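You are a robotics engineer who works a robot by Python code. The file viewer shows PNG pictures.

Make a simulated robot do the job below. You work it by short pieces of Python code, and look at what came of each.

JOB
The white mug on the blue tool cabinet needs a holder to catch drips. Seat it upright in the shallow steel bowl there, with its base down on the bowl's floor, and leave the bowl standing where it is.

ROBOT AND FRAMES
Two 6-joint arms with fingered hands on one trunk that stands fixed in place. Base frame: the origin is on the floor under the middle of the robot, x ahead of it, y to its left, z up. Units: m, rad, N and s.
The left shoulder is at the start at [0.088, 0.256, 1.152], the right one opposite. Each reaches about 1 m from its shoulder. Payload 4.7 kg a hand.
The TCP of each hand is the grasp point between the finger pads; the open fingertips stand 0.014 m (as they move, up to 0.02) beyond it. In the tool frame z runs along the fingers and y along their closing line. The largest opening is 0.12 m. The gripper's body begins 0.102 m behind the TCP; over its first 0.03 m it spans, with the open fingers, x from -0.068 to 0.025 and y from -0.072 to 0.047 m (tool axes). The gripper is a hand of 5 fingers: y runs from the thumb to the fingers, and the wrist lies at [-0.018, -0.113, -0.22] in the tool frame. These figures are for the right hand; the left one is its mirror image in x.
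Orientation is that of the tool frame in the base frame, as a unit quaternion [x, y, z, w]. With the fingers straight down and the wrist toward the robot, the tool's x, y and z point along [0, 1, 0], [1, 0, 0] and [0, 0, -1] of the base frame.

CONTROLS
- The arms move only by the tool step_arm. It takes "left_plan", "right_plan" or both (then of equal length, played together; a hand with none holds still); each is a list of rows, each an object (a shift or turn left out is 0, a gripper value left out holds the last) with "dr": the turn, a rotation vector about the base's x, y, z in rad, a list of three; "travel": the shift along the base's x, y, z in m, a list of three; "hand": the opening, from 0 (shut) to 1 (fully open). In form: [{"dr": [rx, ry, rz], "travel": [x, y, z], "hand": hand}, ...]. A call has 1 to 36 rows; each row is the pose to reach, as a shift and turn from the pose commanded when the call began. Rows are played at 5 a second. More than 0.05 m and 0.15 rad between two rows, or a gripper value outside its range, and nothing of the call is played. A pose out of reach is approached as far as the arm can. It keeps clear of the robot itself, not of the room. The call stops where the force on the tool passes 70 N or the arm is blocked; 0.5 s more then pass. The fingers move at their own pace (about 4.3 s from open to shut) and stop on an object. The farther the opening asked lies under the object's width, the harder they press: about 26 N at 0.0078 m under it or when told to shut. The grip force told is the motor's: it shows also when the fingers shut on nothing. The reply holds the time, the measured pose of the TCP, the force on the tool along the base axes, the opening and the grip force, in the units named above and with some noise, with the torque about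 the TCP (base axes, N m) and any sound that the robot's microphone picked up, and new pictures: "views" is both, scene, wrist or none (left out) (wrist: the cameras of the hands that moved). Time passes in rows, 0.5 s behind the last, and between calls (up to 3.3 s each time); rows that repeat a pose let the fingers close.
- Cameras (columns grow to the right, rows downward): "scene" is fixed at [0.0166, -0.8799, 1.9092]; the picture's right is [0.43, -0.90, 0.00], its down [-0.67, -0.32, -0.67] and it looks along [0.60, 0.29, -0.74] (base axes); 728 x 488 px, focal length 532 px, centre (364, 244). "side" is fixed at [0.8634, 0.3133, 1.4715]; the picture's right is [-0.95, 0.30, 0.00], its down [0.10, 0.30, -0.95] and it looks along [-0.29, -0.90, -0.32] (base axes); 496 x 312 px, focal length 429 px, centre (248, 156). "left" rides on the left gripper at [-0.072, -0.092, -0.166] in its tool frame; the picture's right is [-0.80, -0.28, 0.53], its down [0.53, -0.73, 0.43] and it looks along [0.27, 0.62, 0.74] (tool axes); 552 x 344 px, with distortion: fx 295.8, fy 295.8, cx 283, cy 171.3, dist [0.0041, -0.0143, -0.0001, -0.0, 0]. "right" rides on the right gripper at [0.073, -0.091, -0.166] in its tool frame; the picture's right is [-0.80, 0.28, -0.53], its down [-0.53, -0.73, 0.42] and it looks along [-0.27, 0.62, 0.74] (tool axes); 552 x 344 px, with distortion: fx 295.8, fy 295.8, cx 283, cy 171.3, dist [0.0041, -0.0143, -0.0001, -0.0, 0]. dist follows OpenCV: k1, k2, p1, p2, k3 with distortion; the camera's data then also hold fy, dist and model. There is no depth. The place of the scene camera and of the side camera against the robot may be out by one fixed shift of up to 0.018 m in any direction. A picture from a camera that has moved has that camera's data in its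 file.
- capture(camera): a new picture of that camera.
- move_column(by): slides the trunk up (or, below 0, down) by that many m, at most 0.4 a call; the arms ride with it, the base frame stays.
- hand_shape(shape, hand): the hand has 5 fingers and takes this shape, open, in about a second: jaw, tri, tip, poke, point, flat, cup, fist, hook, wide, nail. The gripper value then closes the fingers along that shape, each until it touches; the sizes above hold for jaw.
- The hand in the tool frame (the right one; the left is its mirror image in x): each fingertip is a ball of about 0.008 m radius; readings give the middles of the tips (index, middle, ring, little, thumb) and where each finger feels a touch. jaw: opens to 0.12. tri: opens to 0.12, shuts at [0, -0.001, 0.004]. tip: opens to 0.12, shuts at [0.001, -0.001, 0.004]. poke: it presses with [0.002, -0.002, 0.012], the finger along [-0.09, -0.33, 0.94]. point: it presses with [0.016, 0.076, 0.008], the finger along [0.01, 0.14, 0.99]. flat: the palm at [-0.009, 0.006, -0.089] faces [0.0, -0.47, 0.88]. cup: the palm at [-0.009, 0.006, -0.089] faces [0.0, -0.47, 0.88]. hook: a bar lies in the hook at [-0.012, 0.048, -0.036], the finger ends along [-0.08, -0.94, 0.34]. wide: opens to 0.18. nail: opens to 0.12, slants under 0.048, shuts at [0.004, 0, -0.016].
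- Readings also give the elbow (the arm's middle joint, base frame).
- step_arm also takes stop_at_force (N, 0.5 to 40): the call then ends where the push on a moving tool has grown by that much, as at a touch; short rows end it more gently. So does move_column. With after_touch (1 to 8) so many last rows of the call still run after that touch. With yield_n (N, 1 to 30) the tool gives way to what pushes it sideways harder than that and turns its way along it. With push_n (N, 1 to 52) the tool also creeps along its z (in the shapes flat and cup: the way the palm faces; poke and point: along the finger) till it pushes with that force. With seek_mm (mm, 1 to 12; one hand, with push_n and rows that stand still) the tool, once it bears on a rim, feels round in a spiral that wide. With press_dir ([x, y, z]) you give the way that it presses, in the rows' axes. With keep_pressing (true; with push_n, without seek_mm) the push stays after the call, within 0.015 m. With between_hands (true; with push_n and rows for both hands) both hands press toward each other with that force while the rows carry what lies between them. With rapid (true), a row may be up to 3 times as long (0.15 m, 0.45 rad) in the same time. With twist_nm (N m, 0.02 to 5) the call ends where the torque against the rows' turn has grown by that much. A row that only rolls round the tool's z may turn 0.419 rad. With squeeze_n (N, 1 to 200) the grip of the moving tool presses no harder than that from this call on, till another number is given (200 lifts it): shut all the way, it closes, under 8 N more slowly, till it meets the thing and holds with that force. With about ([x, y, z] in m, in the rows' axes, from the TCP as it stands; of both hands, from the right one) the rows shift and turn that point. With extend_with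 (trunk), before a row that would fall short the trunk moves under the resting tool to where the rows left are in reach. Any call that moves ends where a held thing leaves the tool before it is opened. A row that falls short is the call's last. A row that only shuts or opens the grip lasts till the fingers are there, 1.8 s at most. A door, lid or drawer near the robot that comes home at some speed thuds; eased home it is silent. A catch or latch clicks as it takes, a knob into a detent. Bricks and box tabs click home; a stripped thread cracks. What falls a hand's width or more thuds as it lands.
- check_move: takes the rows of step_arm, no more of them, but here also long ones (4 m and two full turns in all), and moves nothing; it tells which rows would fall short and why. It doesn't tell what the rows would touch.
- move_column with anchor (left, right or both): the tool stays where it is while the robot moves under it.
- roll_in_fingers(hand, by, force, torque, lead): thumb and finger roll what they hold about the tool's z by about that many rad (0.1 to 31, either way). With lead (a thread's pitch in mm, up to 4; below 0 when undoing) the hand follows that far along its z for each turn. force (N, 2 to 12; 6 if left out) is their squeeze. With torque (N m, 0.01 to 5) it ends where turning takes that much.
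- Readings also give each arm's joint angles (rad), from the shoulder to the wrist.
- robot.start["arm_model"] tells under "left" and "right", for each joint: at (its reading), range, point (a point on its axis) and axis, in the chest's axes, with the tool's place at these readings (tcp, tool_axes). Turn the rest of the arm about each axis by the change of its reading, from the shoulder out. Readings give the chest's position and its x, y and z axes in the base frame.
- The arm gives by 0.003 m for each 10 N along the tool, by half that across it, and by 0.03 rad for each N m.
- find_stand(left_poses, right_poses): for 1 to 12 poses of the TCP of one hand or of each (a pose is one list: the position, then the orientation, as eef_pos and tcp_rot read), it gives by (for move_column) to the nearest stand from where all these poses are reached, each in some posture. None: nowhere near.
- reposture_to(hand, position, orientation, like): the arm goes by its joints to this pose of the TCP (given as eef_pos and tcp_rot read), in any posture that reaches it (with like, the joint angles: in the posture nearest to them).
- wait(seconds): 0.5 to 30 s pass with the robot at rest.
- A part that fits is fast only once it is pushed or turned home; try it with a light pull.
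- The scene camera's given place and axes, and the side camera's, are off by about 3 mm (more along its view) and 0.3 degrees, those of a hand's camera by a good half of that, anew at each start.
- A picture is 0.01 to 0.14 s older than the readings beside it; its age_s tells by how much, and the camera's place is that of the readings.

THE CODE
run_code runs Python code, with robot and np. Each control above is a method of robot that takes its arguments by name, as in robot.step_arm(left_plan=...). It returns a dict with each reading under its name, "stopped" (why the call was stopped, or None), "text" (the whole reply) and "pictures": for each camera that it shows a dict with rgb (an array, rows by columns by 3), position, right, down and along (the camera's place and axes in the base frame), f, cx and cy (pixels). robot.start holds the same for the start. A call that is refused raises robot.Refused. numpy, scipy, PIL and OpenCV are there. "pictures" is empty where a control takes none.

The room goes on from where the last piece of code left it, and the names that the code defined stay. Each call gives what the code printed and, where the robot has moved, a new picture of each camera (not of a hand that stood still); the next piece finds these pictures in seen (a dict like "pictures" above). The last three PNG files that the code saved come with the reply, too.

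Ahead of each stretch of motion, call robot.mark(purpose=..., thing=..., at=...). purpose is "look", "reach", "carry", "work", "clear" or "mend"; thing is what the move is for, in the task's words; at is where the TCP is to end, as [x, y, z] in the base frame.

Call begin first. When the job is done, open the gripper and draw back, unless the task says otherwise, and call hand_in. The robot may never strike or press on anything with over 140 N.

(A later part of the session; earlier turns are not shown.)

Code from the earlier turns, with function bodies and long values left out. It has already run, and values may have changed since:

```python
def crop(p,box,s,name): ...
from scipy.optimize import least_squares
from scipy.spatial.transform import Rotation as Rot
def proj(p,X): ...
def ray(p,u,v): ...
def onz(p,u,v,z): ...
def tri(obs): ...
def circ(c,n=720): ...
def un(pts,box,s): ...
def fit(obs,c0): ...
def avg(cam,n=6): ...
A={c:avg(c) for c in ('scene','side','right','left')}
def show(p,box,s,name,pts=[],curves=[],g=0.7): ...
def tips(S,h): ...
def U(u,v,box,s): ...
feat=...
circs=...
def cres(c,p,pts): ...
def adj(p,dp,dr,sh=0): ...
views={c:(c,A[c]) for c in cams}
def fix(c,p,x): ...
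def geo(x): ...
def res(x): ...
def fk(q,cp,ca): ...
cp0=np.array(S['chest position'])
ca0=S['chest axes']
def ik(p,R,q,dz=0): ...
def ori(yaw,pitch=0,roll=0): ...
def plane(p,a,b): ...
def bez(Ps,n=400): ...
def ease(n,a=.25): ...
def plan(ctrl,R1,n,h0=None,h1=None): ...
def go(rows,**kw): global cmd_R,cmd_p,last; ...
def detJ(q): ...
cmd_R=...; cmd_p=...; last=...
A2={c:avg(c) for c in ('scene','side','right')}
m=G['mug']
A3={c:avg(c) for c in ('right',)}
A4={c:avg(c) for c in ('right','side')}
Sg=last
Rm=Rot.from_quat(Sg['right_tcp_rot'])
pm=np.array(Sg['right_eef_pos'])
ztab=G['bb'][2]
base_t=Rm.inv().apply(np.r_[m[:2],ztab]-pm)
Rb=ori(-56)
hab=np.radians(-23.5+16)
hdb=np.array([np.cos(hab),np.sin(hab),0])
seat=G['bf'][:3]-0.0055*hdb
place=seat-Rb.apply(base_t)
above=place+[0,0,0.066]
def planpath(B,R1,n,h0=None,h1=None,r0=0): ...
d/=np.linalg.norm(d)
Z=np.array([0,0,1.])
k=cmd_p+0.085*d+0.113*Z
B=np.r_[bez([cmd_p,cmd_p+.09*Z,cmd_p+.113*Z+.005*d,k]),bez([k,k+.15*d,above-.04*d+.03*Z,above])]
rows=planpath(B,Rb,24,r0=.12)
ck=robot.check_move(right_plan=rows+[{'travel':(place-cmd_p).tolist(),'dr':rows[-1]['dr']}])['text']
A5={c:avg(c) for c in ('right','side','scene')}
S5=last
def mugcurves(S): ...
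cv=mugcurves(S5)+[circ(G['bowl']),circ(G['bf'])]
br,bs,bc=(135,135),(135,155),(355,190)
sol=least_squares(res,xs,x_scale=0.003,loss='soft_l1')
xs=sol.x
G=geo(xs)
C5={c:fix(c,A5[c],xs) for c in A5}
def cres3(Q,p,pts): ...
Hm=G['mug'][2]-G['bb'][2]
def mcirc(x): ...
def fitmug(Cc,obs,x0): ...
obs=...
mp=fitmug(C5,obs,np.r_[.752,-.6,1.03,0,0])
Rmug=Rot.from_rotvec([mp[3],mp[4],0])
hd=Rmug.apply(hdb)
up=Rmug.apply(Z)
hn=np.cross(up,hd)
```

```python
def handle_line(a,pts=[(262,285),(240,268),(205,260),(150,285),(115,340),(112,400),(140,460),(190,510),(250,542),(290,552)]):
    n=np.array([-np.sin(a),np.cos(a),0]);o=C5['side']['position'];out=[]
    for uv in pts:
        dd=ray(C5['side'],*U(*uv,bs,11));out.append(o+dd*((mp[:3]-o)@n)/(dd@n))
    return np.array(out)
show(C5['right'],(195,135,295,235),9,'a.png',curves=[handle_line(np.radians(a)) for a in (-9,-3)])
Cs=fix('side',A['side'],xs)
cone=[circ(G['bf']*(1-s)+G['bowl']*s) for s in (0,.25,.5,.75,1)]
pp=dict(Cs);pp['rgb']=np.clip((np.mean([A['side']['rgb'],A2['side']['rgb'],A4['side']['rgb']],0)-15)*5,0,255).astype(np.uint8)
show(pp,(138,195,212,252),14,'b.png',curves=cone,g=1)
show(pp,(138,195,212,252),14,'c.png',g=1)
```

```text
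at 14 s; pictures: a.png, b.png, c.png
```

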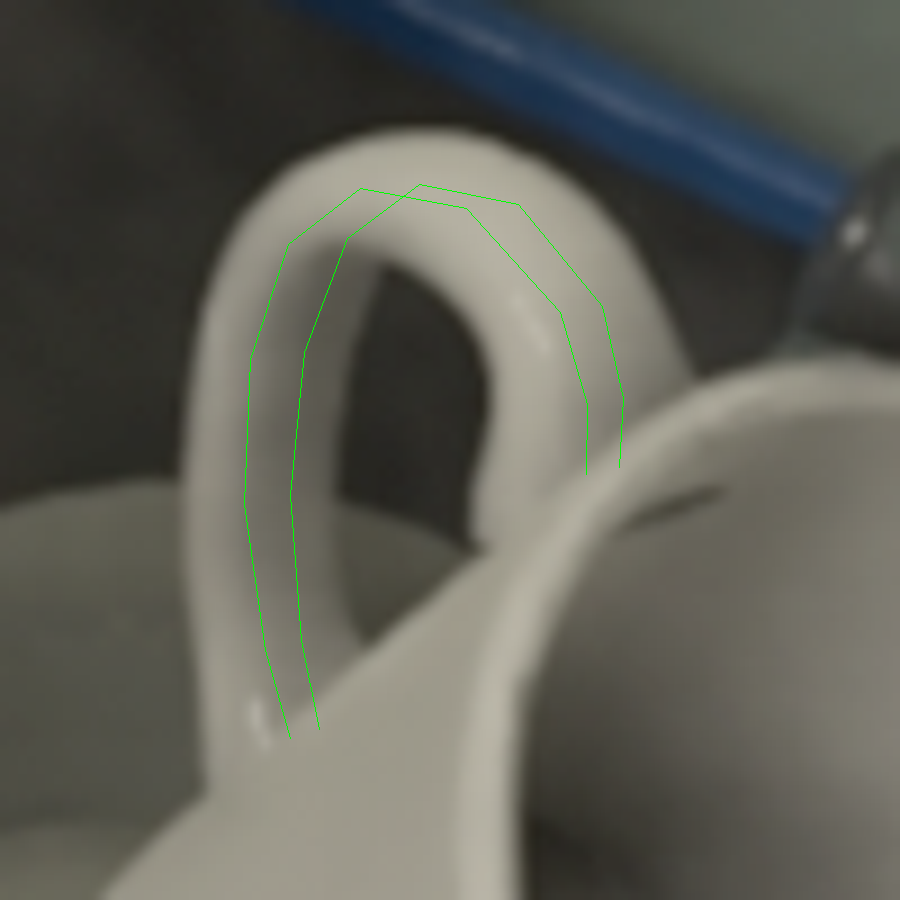

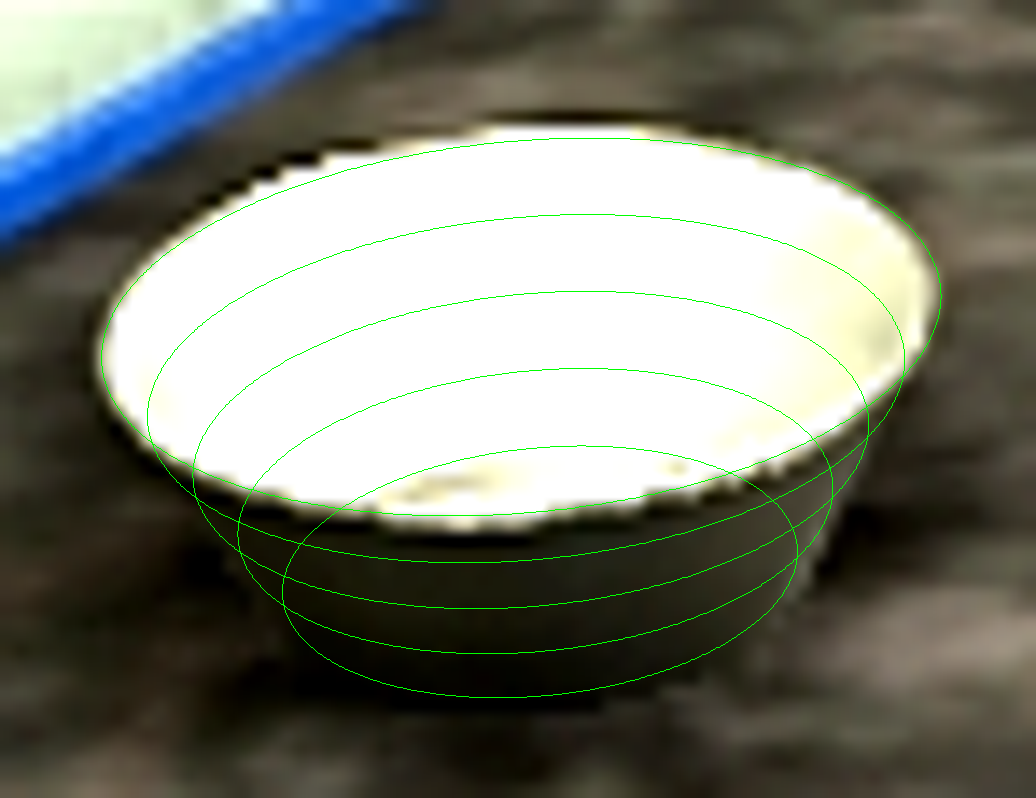

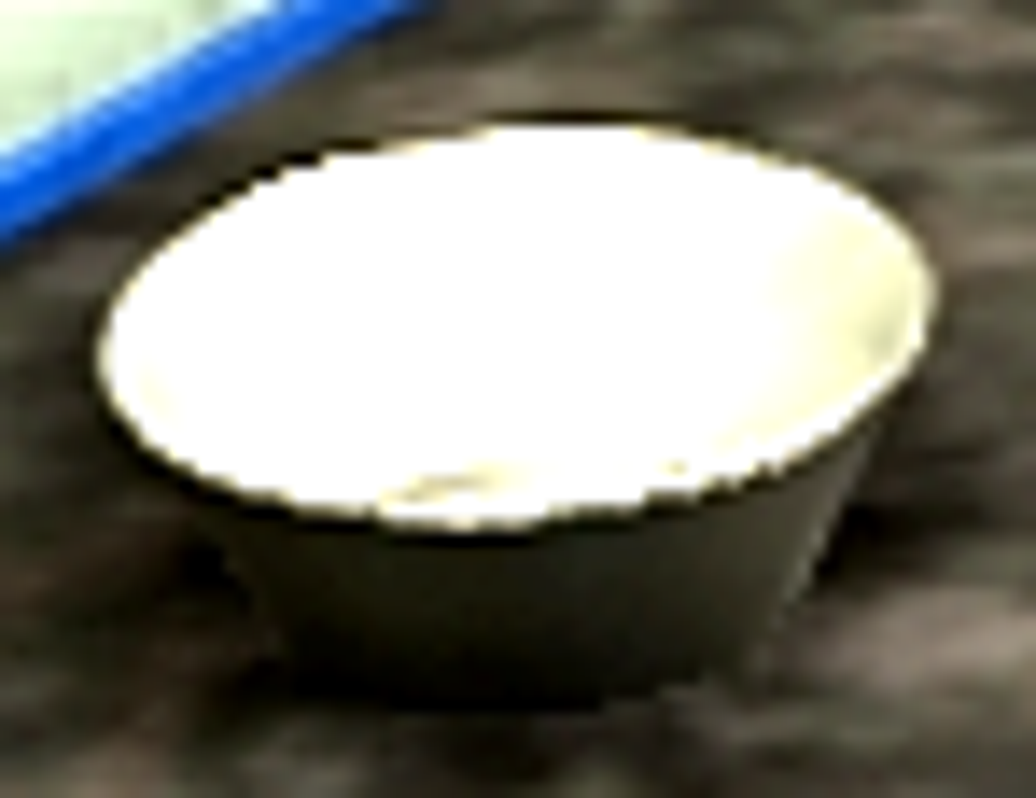

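```python
a=np.radians(-3);hd=np.array([np.cos(a),np.sin(a),0]);hn=np.cross(Z,hd)
Rt=Rot.from_rotvec(-hn*np.radians(3.2));dR=Rt*Rmug.inv();print(Rt.apply(hd))
base_goal=G['bf'][:3]-0.0055*hd+0.0021*Z
arm=np.array(S5['right_eef_pos'])-mp[:3]
hs=[.061,.056,.051,.046,.041,.036,.031,.026,.021,.016,.012,.009,.0065,.0045,.003,.002,.001,0,-.001,-.002,-.003]
h0=mp[2]-base_goal[2];rows=[]
for h in hs:
    s=min(1,(h0-h)/(h0-.018));s=s*s*(3-2*s)
    bp=np.r_[mp[:2]*(1-s)+base_goal[:2]*s,base_goal[2]+h];rv=dR.as_rotvec()*s
    rows.append({'travel':(bp+Rot.from_rotvec(rv).apply(arm)-np.array(S5['right_eef_pos'])).tolist(),'dr':rv.tolist()})
exp=base_goal+dR.apply(arm);print('expected TCP at touch',exp)
ck=robot.check_move(right_plan=rows)['text'];print(ck)
if 'every row' in ck:
    robot.mark(purpose='carry',thing='white mug',at=exp.tolist())
    go(rows,stop_at_force=3.0)
    A6={c:avg(c) for c in ('right','side','scene')};S6=last
    C6={c:fix(c,A6[c],xs) for c in A6}
    D=Rot.from_quat(S6['right_tcp_rot'])*Rot.from_quat(S5['right_tcp_rot']).inv()
    cv=[np.array(S6['right_eef_pos'])+D.apply(q-np.array(S5['right_eef_pos'])) for q in mcirc(mp)]+[circ(G['bowl']),circ(G['bf'])]
    print('lowest base edge',cv[1][:,2].min()-.002,cv[1].mean(0))
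    show(C6['right'],(135,135,345,344),5,'a.png',curves=cv)
    show(C6['side'],(135,165,215,255),11,'b.png',curves=cv)
    show(C6['scene'],(355,200,440,285),11,'c.png',curves=cv)
```

```text
[ 0.9971 -0.0523  0.0558]
expected TCP at touch [ 0.7568 -0.5954  1.04  ]
every row is in reach
right fingertips at the last pose, as now bent (base frame): [[0.787, -0.625, 1.034], [0.772, -0.639, 1.033], [0.752, -0.644, 1.037], [0.738, -0.656, 1.051], [0.733, -0.558, 1.033]]
t: 18.9
right_eef_pos: [0.7553, -0.5911, 1.0443]
right_tcp_rot: [0.956, 0.291, 0.029, 0.012]
right_ft_force: [1.0, -0.4, -2.5]
right_torque: [0.02, -0.02, 0.02]
right_grip_width: 0.0662
right_finger_force: 21.8
right_shape: jaw
right_fingertips: [[0.0075, 0.0408, 0.0053], [-0.0133, 0.0442, 0.0052], [-0.0323, 0.0374, -0.0009], [-0.05, 0.0403, -0.0139], [0.0, -0.0448, 0.0029]]
right_touch: [[0.0052, 0.0359, 0.0043], [-0.0119, 0.0382, 0.0054], [-0.0288, 0.0312, 0.0001], -, [-0.0007, -0.0401, 0.003]]
right_joint angles: [1.025, 0.834, 0.0, 1.335, 0.199, -1.93, 0.775]
right_elbow: [0.4195, -0.5192, 1.0403]
right joints allow a turn about the tool's z of: [0.175, -1.92]
the right forearm leant on something, up to 37 N
trunk travel left (down, up): [-0.595, 0.345]
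chest position: [0.0048, 0.0001, 1.118]
chest axes: [[1.0, 0.0003, -0.0037], [-0.0003, 1.0, -0.0005], [0.0037, 0.0005, 1.0]]
hardest press of base, trunk or arm so far: 37 N
cmd [ 0.7576 -0.5954  1.0374] [0.9559 0.2922 0.027  0.0115]
lowest base edge 0.9678174075655118 [ 0.7538 -0.5953  0.9722]
at 19 s; hardest press of base, trunk or arm so far: 37 N; pictures: scene, right, side, a.png, b.png, c.png
```

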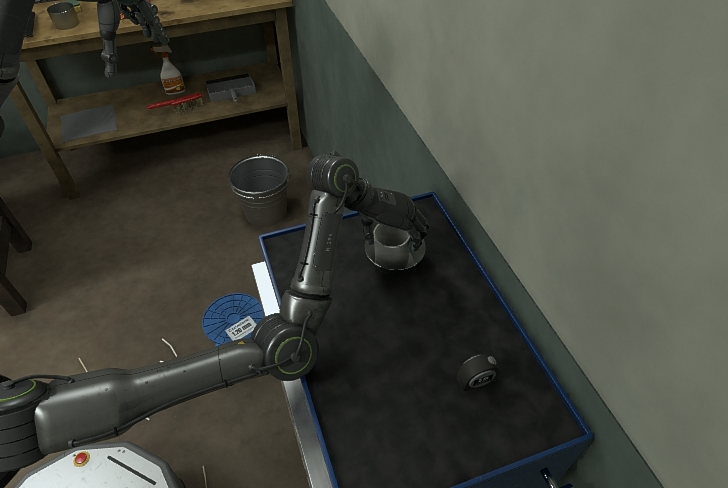

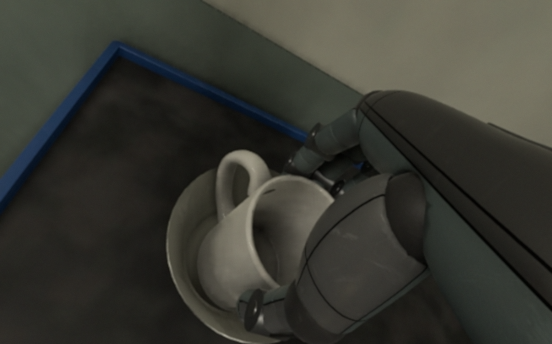

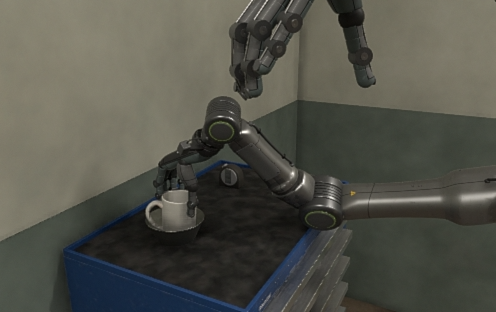

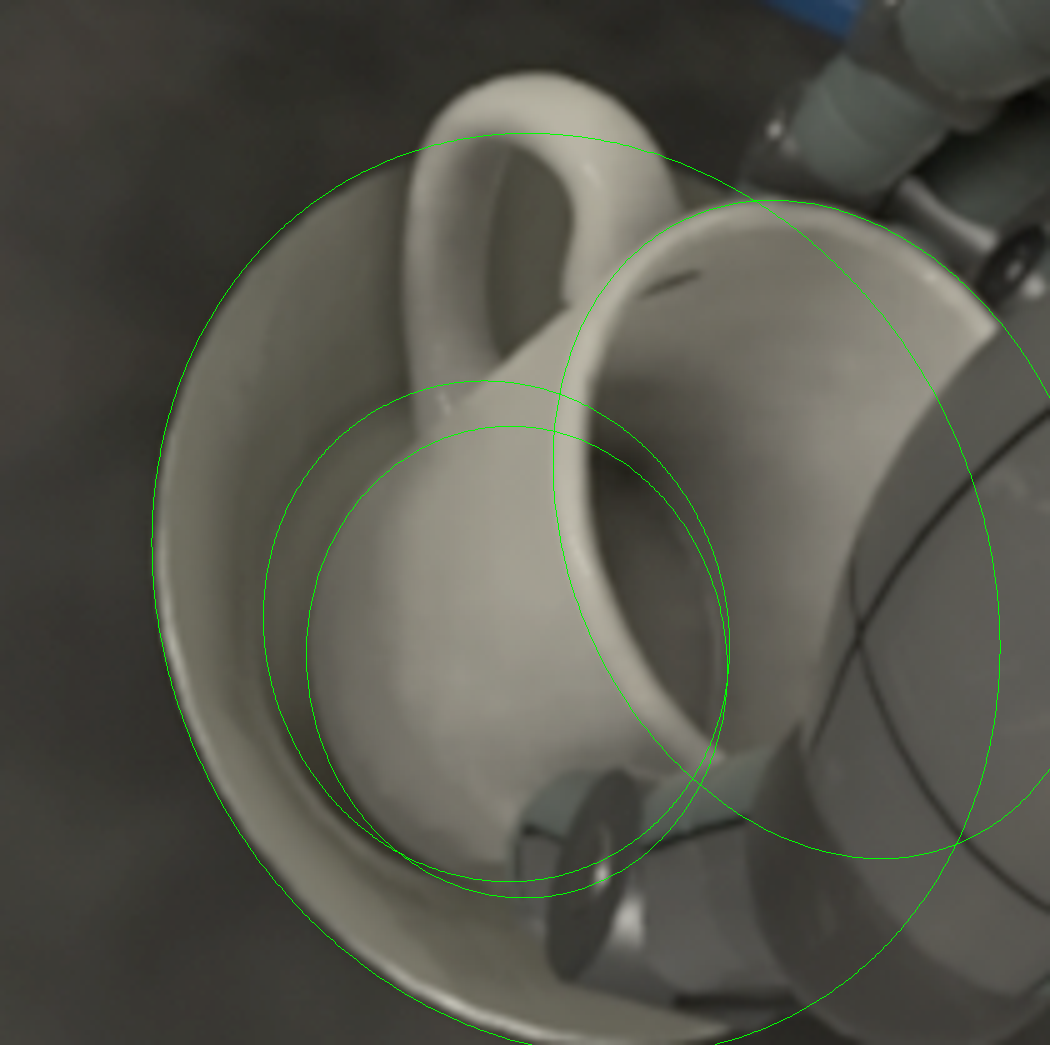

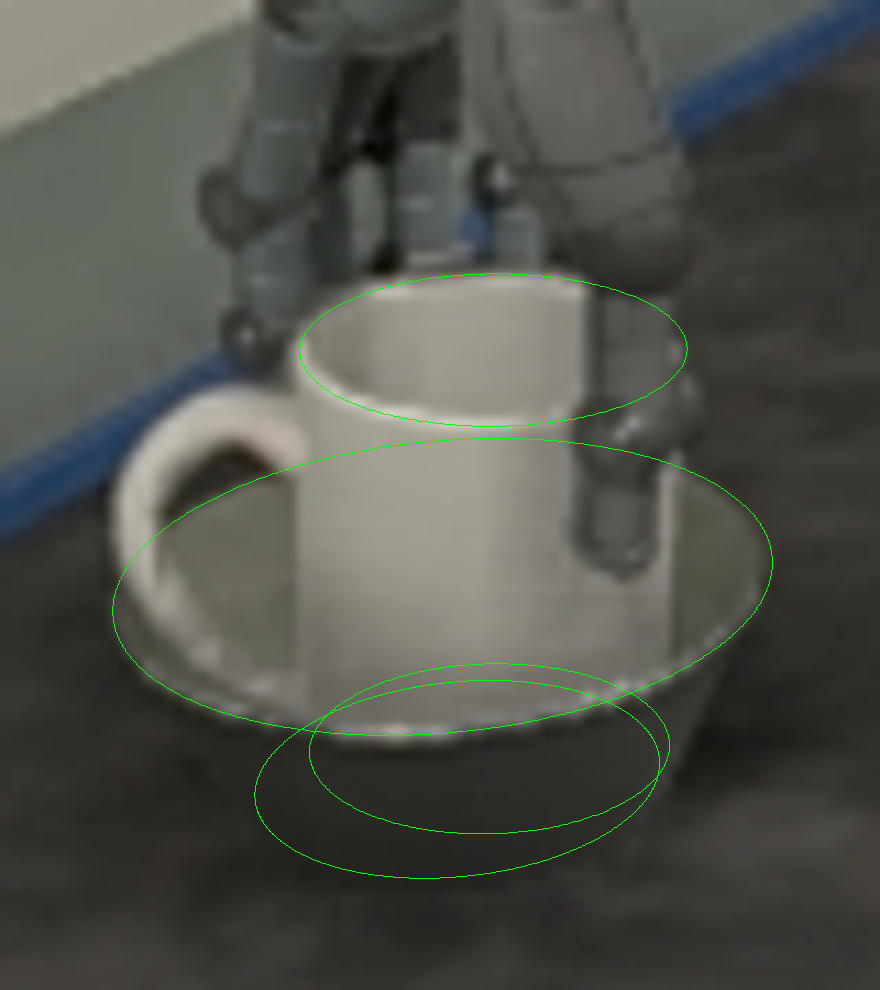

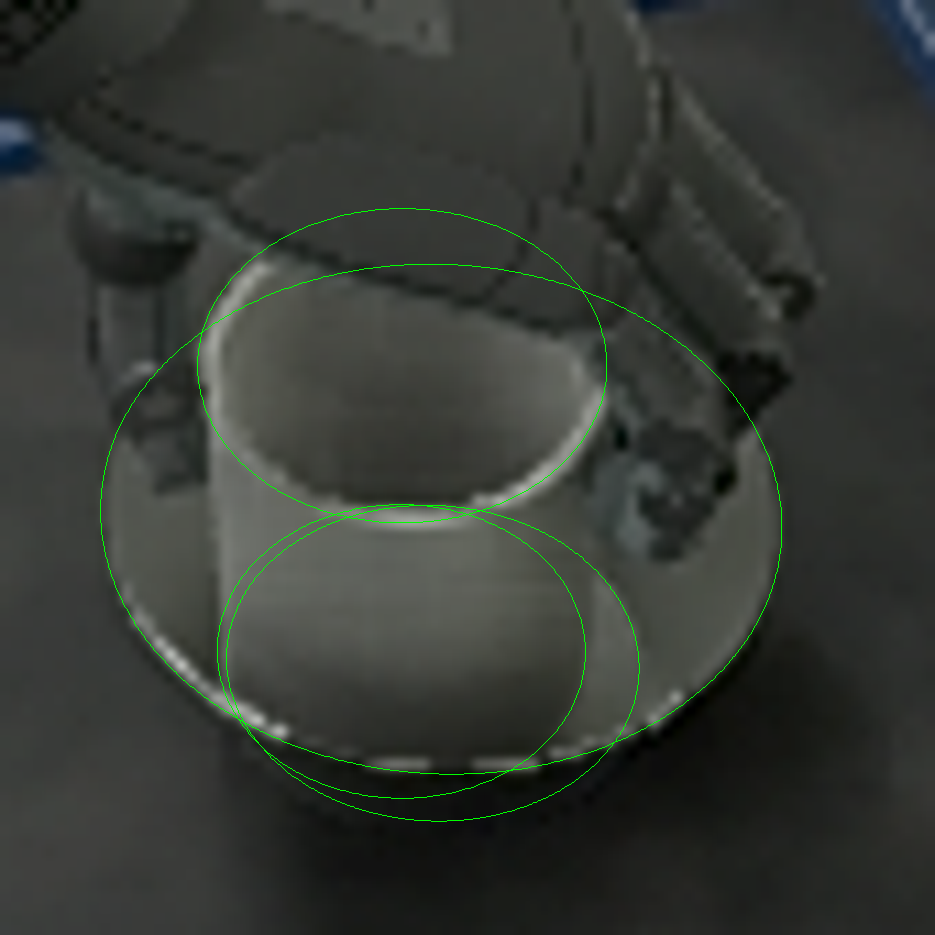

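```python
q6=np.array(S6['right_joint angles'])
for dz in (0,.05,.1,.15,.2):
    q,e=ik(exp,cmd_R,q6,dz);pts=fk(q,cp0+[0,0,dz],ca0)[2]
    print(dz,q.round(2),round(e,4),'elbow',pts[3],pts[4],round(detJ(q),3))
print(S6['stopped'],S6['left_eef_pos'])
```

```text
0 [ 1.03  0.82  0.    1.31  0.19 -1.91  0.76] 0.0 elbow [ 0.4219 -0.5168  1.0364] [ 0.5128 -0.529   1.0957] -0.06
0.05 [ 0.94  0.8   0.    1.34  0.19 -1.86  0.8 ] 0.0 elbow [ 0.4084 -0.5193  1.0525] [ 0.503  -0.5307  1.1059] -0.061
0.1 [ 0.86  0.78  0.    1.36  0.18 -1.8   0.84] 0.0 elbow [ 0.3949 -0.5186  1.071 ] [ 0.4931 -0.53    1.1175] -0.063
0.15 [ 0.79  0.75  0.    1.36  0.16 -1.73  0.86] 0.0 elbow [ 0.3817 -0.5147  1.092 ] [ 0.4831 -0.5271  1.1306] -0.065
0.2 [ 0.73  0.71  0.    1.33  0.13 -1.65  0.89] 0.0 elbow [ 0.3694 -0.5082  1.1157] [ 0.4735 -0.5223  1.1454] -0.067
None [0.6781, -0.094, 1.3974]
at 19 s; hardest press of base, trunk or arm so far: 37 N; pictures: none, as the robot has not moved
```

```python
robot.mark(purpose='mend',thing='white mug',at=(cmd_p+0.02*Z).tolist())
go([{'travel':[0,0,z]} for z in (.006,.014,.02)])
last=robot.move_column(by=0.13,anchor='right');print(last['text'])
A7={c:avg(c) for c in ('right','side','scene')};S7=last
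C7={c:fix(c,A7[c],xs) for c in A7}
def held(Sx):
    D=Rot.from_quat(Sx['right_tcp_rot'])*Rot.from_quat(S5['right_tcp_rot']).inv()
    return [np.array(Sx['right_eef_pos'])+D.apply(q-np.array(S5['right_eef_pos'])) for q in mcirc(mp)]
cv=held(S7)+[circ(G['bowl']),circ(G['bf'])]
print('lowest base edge',cv[1][:,2].min()-.002,cv[1].mean(0),base_goal)
show(C7['right'],(135,135,345,344),5,'a.png',curves=cv)
show(C7['side'],(135,165,215,255),11,'b.png',curves=cv)
show(C7['scene'],(355,200,440,285),11,'c.png',curves=cv)
```

```text
t: 20.3
right_eef_pos: [0.7584, -0.5955, 1.0552]
right_tcp_rot: [0.956, 0.291, 0.026, 0.009]
right_ft_force: [-0.3, 0.2, -4.0]
right_torque: [-0.02, 0.04, 0.0]
right_grip_width: 0.0662
right_finger_force: 21.8
right_shape: jaw
right_fingertips: [[0.0075, 0.0408, 0.0053], [-0.0133, 0.0442, 0.0052], [-0.0323, 0.0374, -0.0009], [-0.05, 0.0403, -0.0139], [0.0, -0.0448, 0.0029]]
right_touch: [[0.0046, 0.0361, 0.0049], [-0.012, 0.0375, 0.0048], [-0.0288, 0.0316, 0.0002], -, [-0.0016, -0.0388, 0.0033]]
right_joint angles: [1.059, 0.836, 0.0, 1.318, 0.19, -1.951, 0.757]
right_elbow: [0.4271, -0.518, 1.0503]
right joints allow a turn about the tool's z of: [0.175, -1.92]
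the right forearm leant on something, up to 38 N
trunk travel left (down, up): [-0.595, 0.345]
chest position: [0.0062, -0.003, 1.1166]
chest axes: [[1.0, 0.0, -0.0056], [0.0, 1.0, 0.0031], [0.0056, -0.0031, 1.0]]
hardest press of base, trunk or arm so far: 38 N
cmd [ 0.7576 -0.5954  1.0574] [0.9559 0.2922 0.027  0.0115]
t: 22.8
left_eef_pos: [0.6787, -0.0978, 1.5276]
left_tcp_rot: [0.707, 0.707, 0.0, -0.001]
left_ft_force: [-0.2, -0.9, -1.5]
left_torque: [0.02, -0.01, 0.0]
left_grip_width: 0.1198
left_finger_force: 0.2
left_shape: jaw
left_fingertips: [[-0.0076, 0.0679, 0.0041], [0.0131, 0.0672, 0.0048], [0.0335, 0.0687, -0.0002], [0.0513, 0.0679, -0.0227], [-0.0002, -0.0689, 0.0034]]
left_joint angles: [2.176, 0.051, 0.0, 0.578, 0.237, -2.014, 0.543]
left_elbow: [0.4119, 0.0793, 1.5012]
right_eef_pos: [0.7587, -0.5939, 1.0555]
right_tcp_rot: [0.956, 0.291, 0.027, 0.01]
right_ft_force: [-0.1, -0.2, -3.6]
right_torque: [0.03, 0.01, -0.01]
right_grip_width: 0.0663
right_finger_force: 21.8
right_shape: jaw
right_fingertips: [[0.0075, 0.0408, 0.0053], [-0.0121, 0.0437, 0.005], [-0.033, 0.0368, -0.0002], [-0.05, 0.0403, -0.0139], [0.0014, -0.0456, 0.0034]]
right_touch: [[0.0059, 0.036, 0.0049], [-0.0116, 0.0381, 0.0048], [-0.0291, 0.0311, 0.0002], -, [-0.001, -0.0392, 0.0028]]
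right_joint angles: [0.834, 0.775, 0.0, 1.391, 0.185, -1.806, 0.855]
right_elbow: [0.3905, -0.5201, 1.0936]
trunk travel left (down, up): [-0.725, 0.215]
chest position: [0.0058, -0.0032, 1.2476]
chest axes: [[1.0, 0.0, -0.0052], [0.0, 1.0, 0.0028], [0.0052, -0.0028, 1.0]]
hardest press of base, trunk or arm so far: 38 N
lowest base edge 0.9792093974066695 [ 0.7569 -0.5979  0.9834] [ 0.7549 -0.5995  0.9659]
at 23 s; hardest press of base, trunk or arm so far: 38 N; pictures: scene, right, left, side, a.png, b.png, c.png
```

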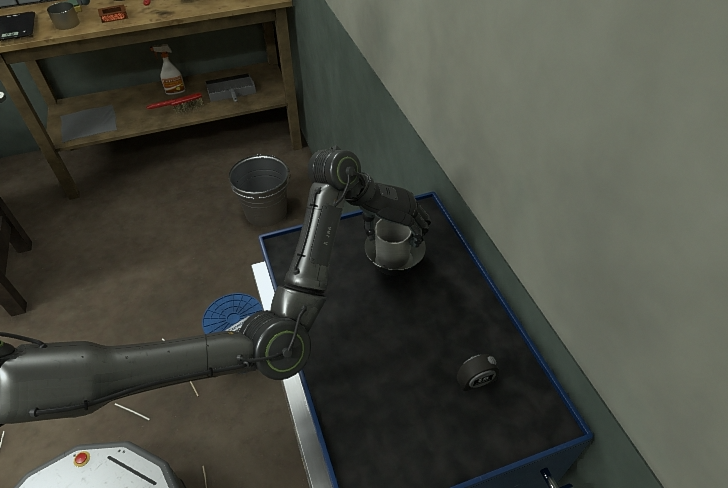

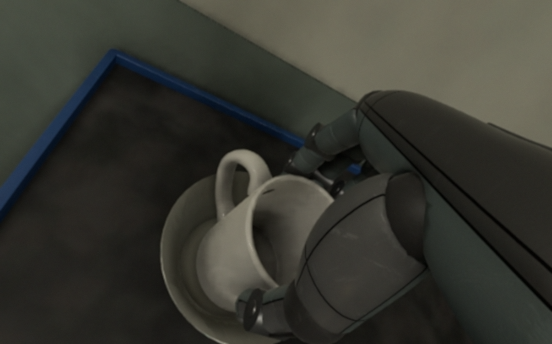

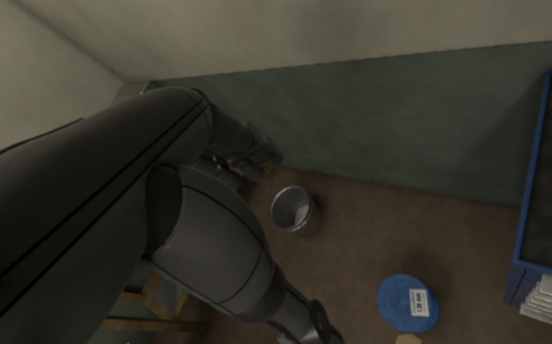

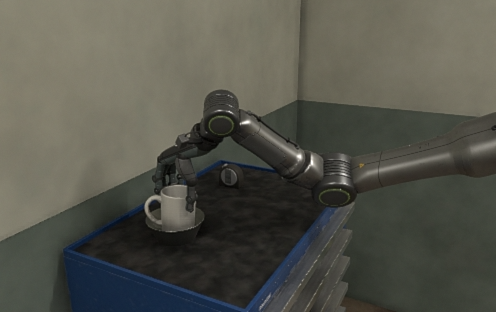

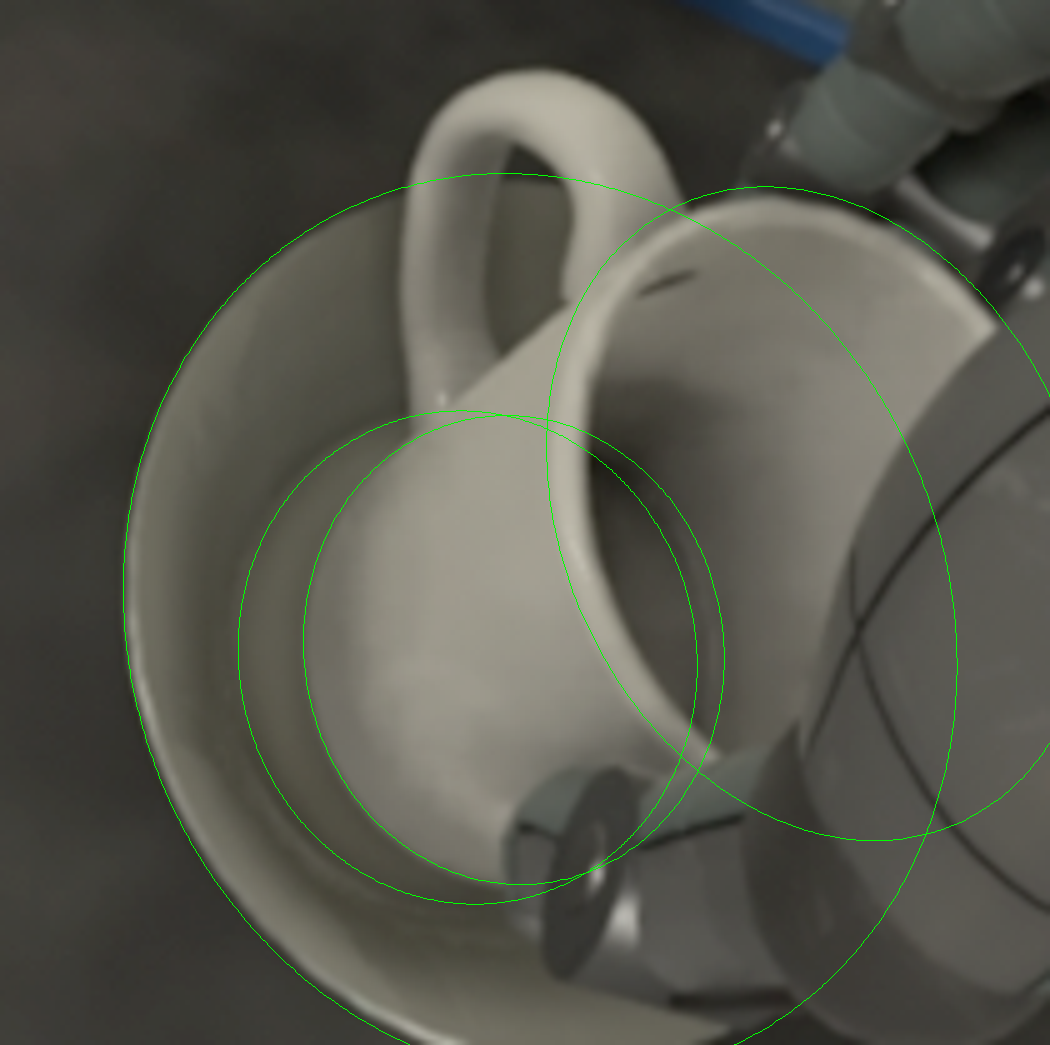

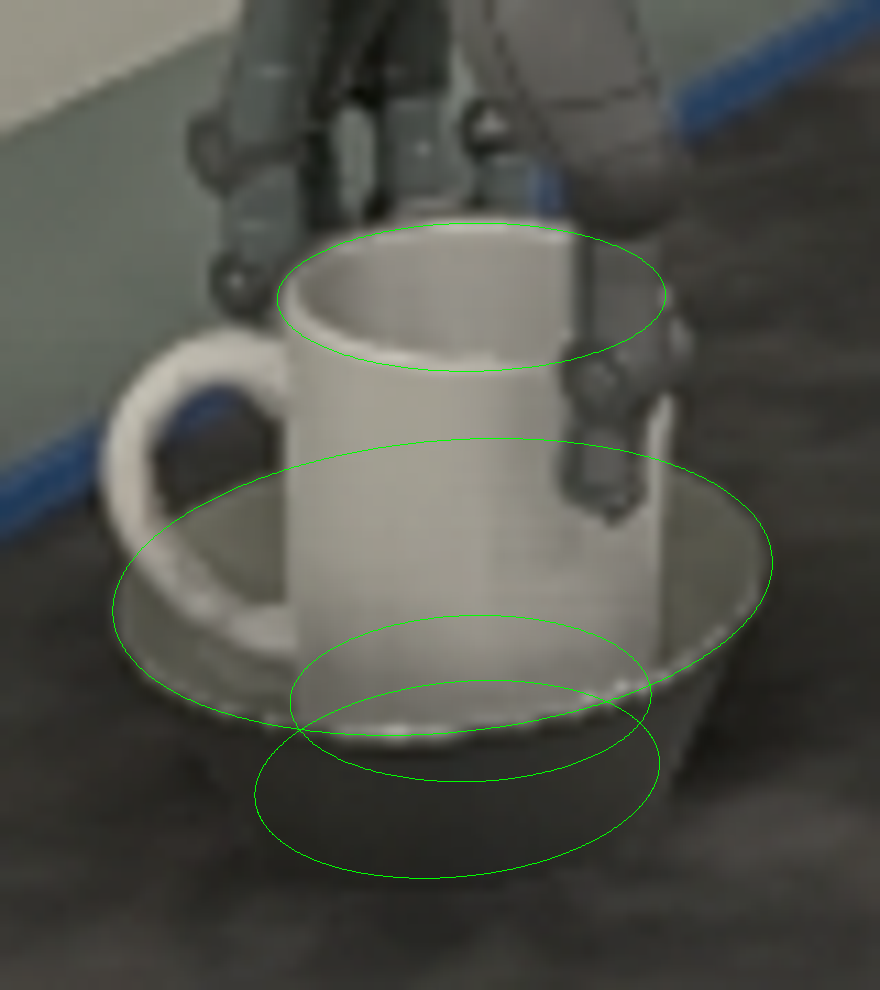

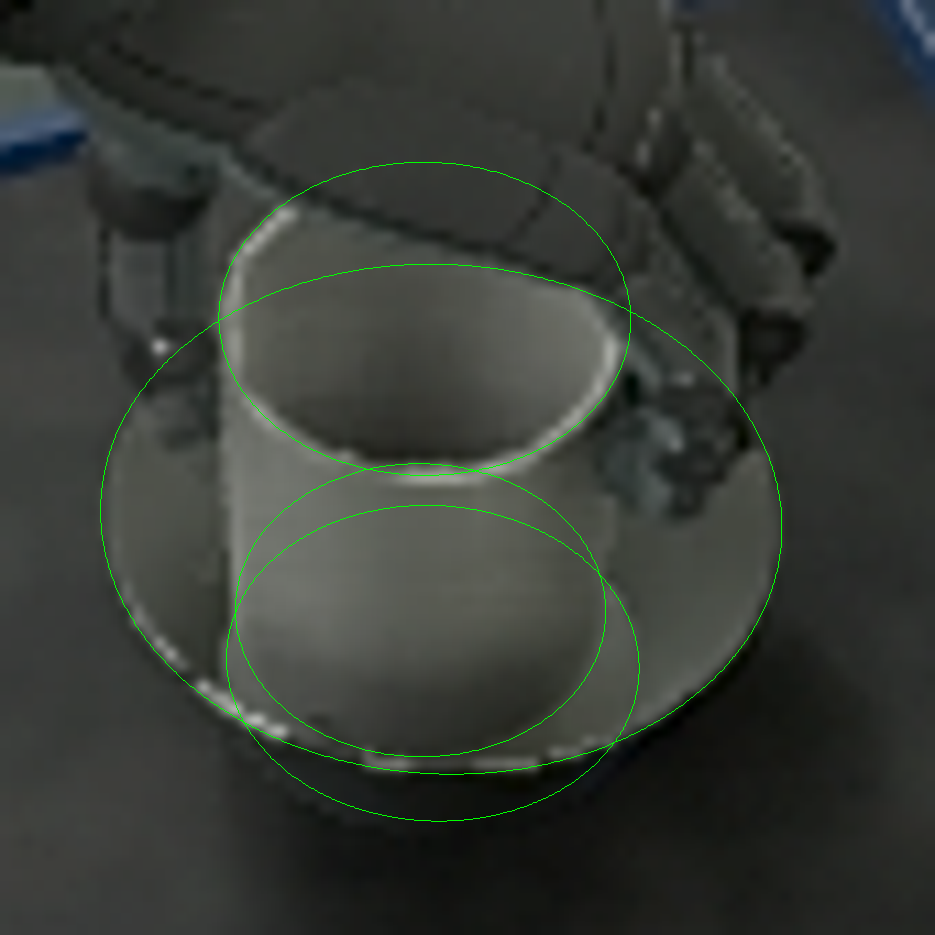

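```python
cmd_p=np.array(S7['right_eef_pos'])
rows=[{'travel':[-0.001*min(1,z/.008),-0.0014*min(1,z/.008),-z]} for z in (.004,.008,.011,.013,.014,.015,.016,.017,.018,.019,.020)]
robot.mark(purpose='carry',thing='white mug',at=exp.tolist())
go(rows,stop_at_force=3.0);print(last['stopped'])
A8={c:avg(c) for c in ('right','side','scene')};S8=last
C8={c:fix(c,A8[c],xs) for c in A8}
def held2(p):
    B5=np.c_[A5['right']['right'],A5['right']['down'],A5['right']['along']];B=np.c_[p['right'],p['down'],p['along']]
    return [p['position']+(q-A5['right']['position'])@B5@B.T for q in mcirc(mp)]
cv=held2(A8['right'])+[circ(G['bowl']),circ(G['bf'])]
print('lowest base edge',cv[1][:,2].min()-.002,cv[1].mean(0),base_goal)
show(C8['right'],(135,135,345,344),5,'a.png',curves=cv)
show(C8['side'],(135,165,215,255),11,'b.png',curves=cv)
show(C8['scene'],(355,200,440,285),11,'c.png',curves=cv)
```

```text
t: 25.4
right_eef_pos: [0.7561, -0.5957, 1.0415]
right_tcp_rot: [0.957, 0.29, 0.026, 0.009]
right_ft_force: [-0.6, -0.2, -2.1]
right_torque: [0.0, 0.05, 0.01]
right_grip_width: 0.0663
right_finger_force: 22.1
right_shape: jaw
right_fingertips: [[0.0075, 0.0408, 0.0053], [-0.0124, 0.0427, 0.0052], [-0.0331, 0.0361, -0.0004], [-0.05, 0.0403, -0.0139], [0.0001, -0.0447, 0.004]]
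right_touch: [[0.0063, 0.0365, 0.0049], [-0.0109, 0.0378, 0.0049], [-0.0286, 0.0301, -0.0004], -, [-0.0012, -0.039, 0.0032]]
right_joint angles: [0.812, 0.77, 0.0, 1.389, 0.183, -1.785, 0.862]
right_elbow: [0.3842, -0.5176, 1.0845]
right joints allow a turn about the tool's z of: [0.698, -1.92]
trunk travel left (down, up): [-0.725, 0.215]
chest position: [0.0059, -0.0032, 1.2476]
chest axes: [[1.0, 0.0, -0.0053], [0.0, 1.0, 0.0028], [0.0053, -0.0028, 1.0]]
hardest press of base, trunk or arm so far: 38 N
stopped in row 10 (right hand): the force on the tool changed by as much as was asked; the commanded pose now lies on the row's line, as far along as the tool got
cmd [ 0.7561 -0.5957  1.0415] [0.9567 0.2899 0.026  0.009 ]
stopped in row 10 (right hand): the force on the tool changed by as much as was asked; the commanded pose now lies on the row's line, as far along as the tool got
lowest base edge 0.9645344178618972 [ 0.754  -0.5996  0.9686] [ 0.7549 -0.5995  0.9659]
at 25 s; hardest press of base, trunk or arm so far: 38 N; pictures: scene, right, side, a.png, b.png, c.png
```

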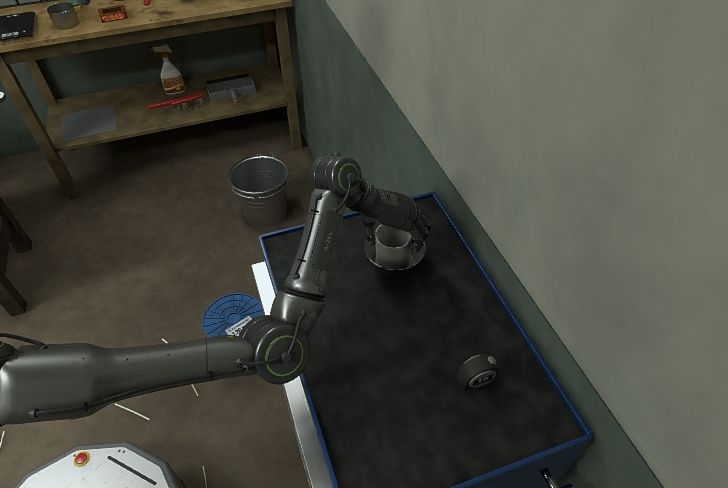

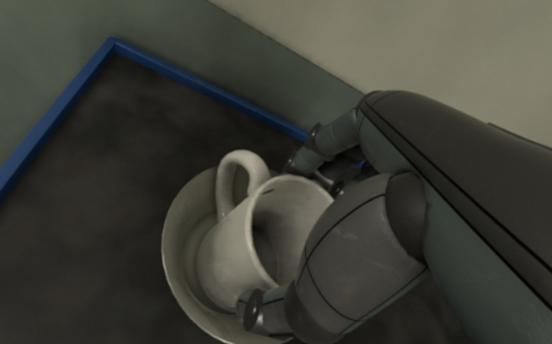

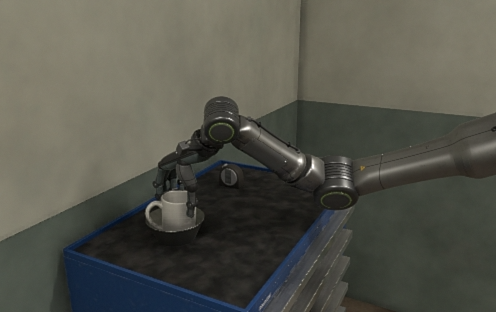

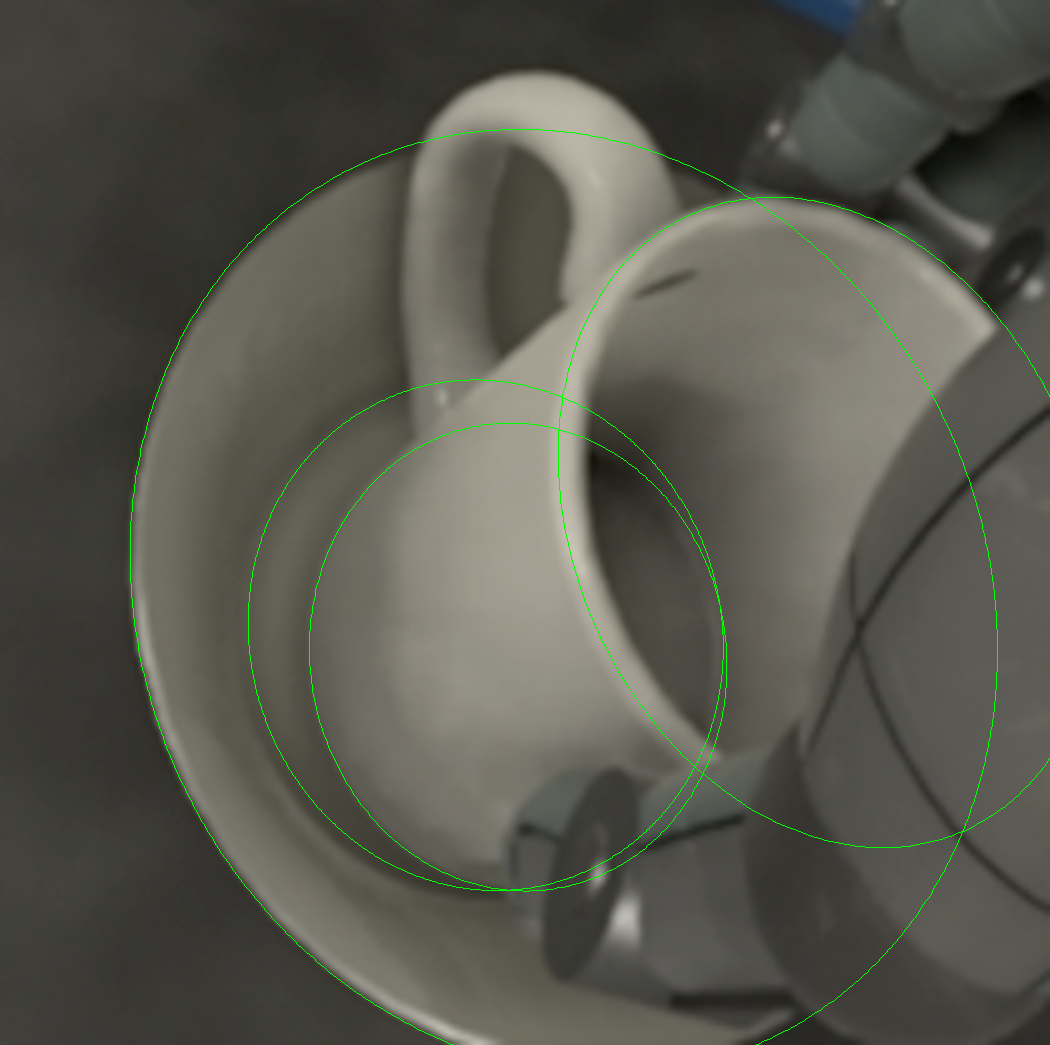

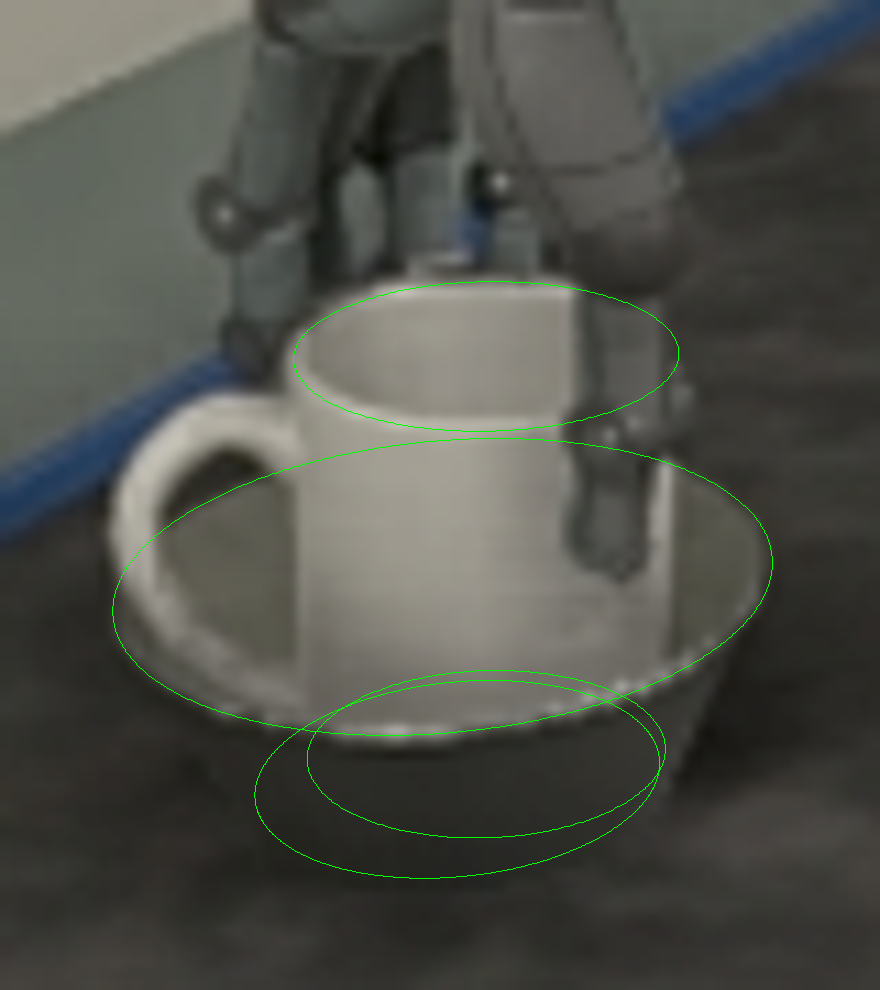

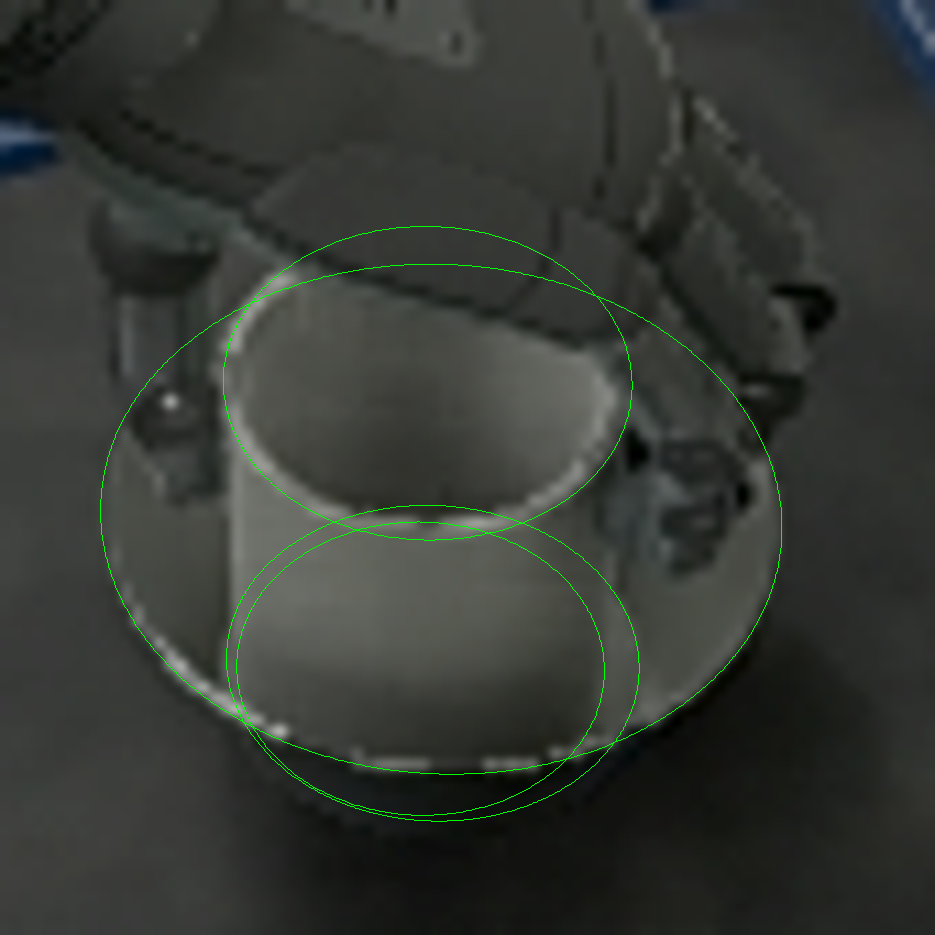

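```python
out=cmd_p+np.array([-0.07,0.06,0.15])
robot.mark(purpose='clear',thing='white mug',at=out.tolist())
go([{'hand':0.86}])
A9={c:avg(c,10) for c in ('right','side','scene')};S9=last
C9={c:fix(c,A9[c],xs) for c in A9}
ideal=np.r_[G['bf'][:3]-0.0055*hd,0,0]
cv=mcirc(ideal)+[circ(G['bowl'])]
show(C9['right'],(135,135,345,344),5,'a.png',curves=cv)
show(C9['side'],(135,165,215,255),11,'b.png',curves=cv)
show(C9['scene'],(355,200,440,285),11,'c.png',curves=cv)
```

```text
t: 27.5
right_eef_pos: [0.7564, -0.5956, 1.0412]
right_tcp_rot: [0.957, 0.29, 0.026, 0.009]
right_ft_force: [-0.6, -0.1, 0.1]
right_mean force: [-0.15, 0.01, -0.44]
right_torque: [0.0, -0.02, -0.02]
right_grip_width: 0.1032
right_finger_force: 0.0
right_shape: jaw
right_fingertips: [[0.007, 0.0606, 0.0048], [-0.0131, 0.0599, 0.0049], [-0.0332, 0.0597, 0.001], [-0.0508, 0.0577, -0.0177], [0.0011, -0.0605, 0.0028]]
right_joint angles: [0.812, 0.768, 0.0, 1.388, 0.182, -1.782, 0.862]
right_elbow: [0.3842, -0.5176, 1.0845]
right joints allow a turn about the tool's z of: [0.698, -1.92]
trunk travel left (down, up): [-0.725, 0.215]
chest position: [0.0055, -0.0029, 1.2477]
chest axes: [[1.0, 0.0, -0.0049], [0.0, 1.0, 0.0026], [0.0049, -0.0026, 1.0]]
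hardest press of base, trunk or arm so far: 38 N
cmd [ 0.7561 -0.5957  1.0415] [0.9567 0.2899 0.026  0.009 ]
at 28 s; hardest press of base, trunk or arm so far: 38 N; pictures: scene, right, side, a.png, b.png, c.png
```

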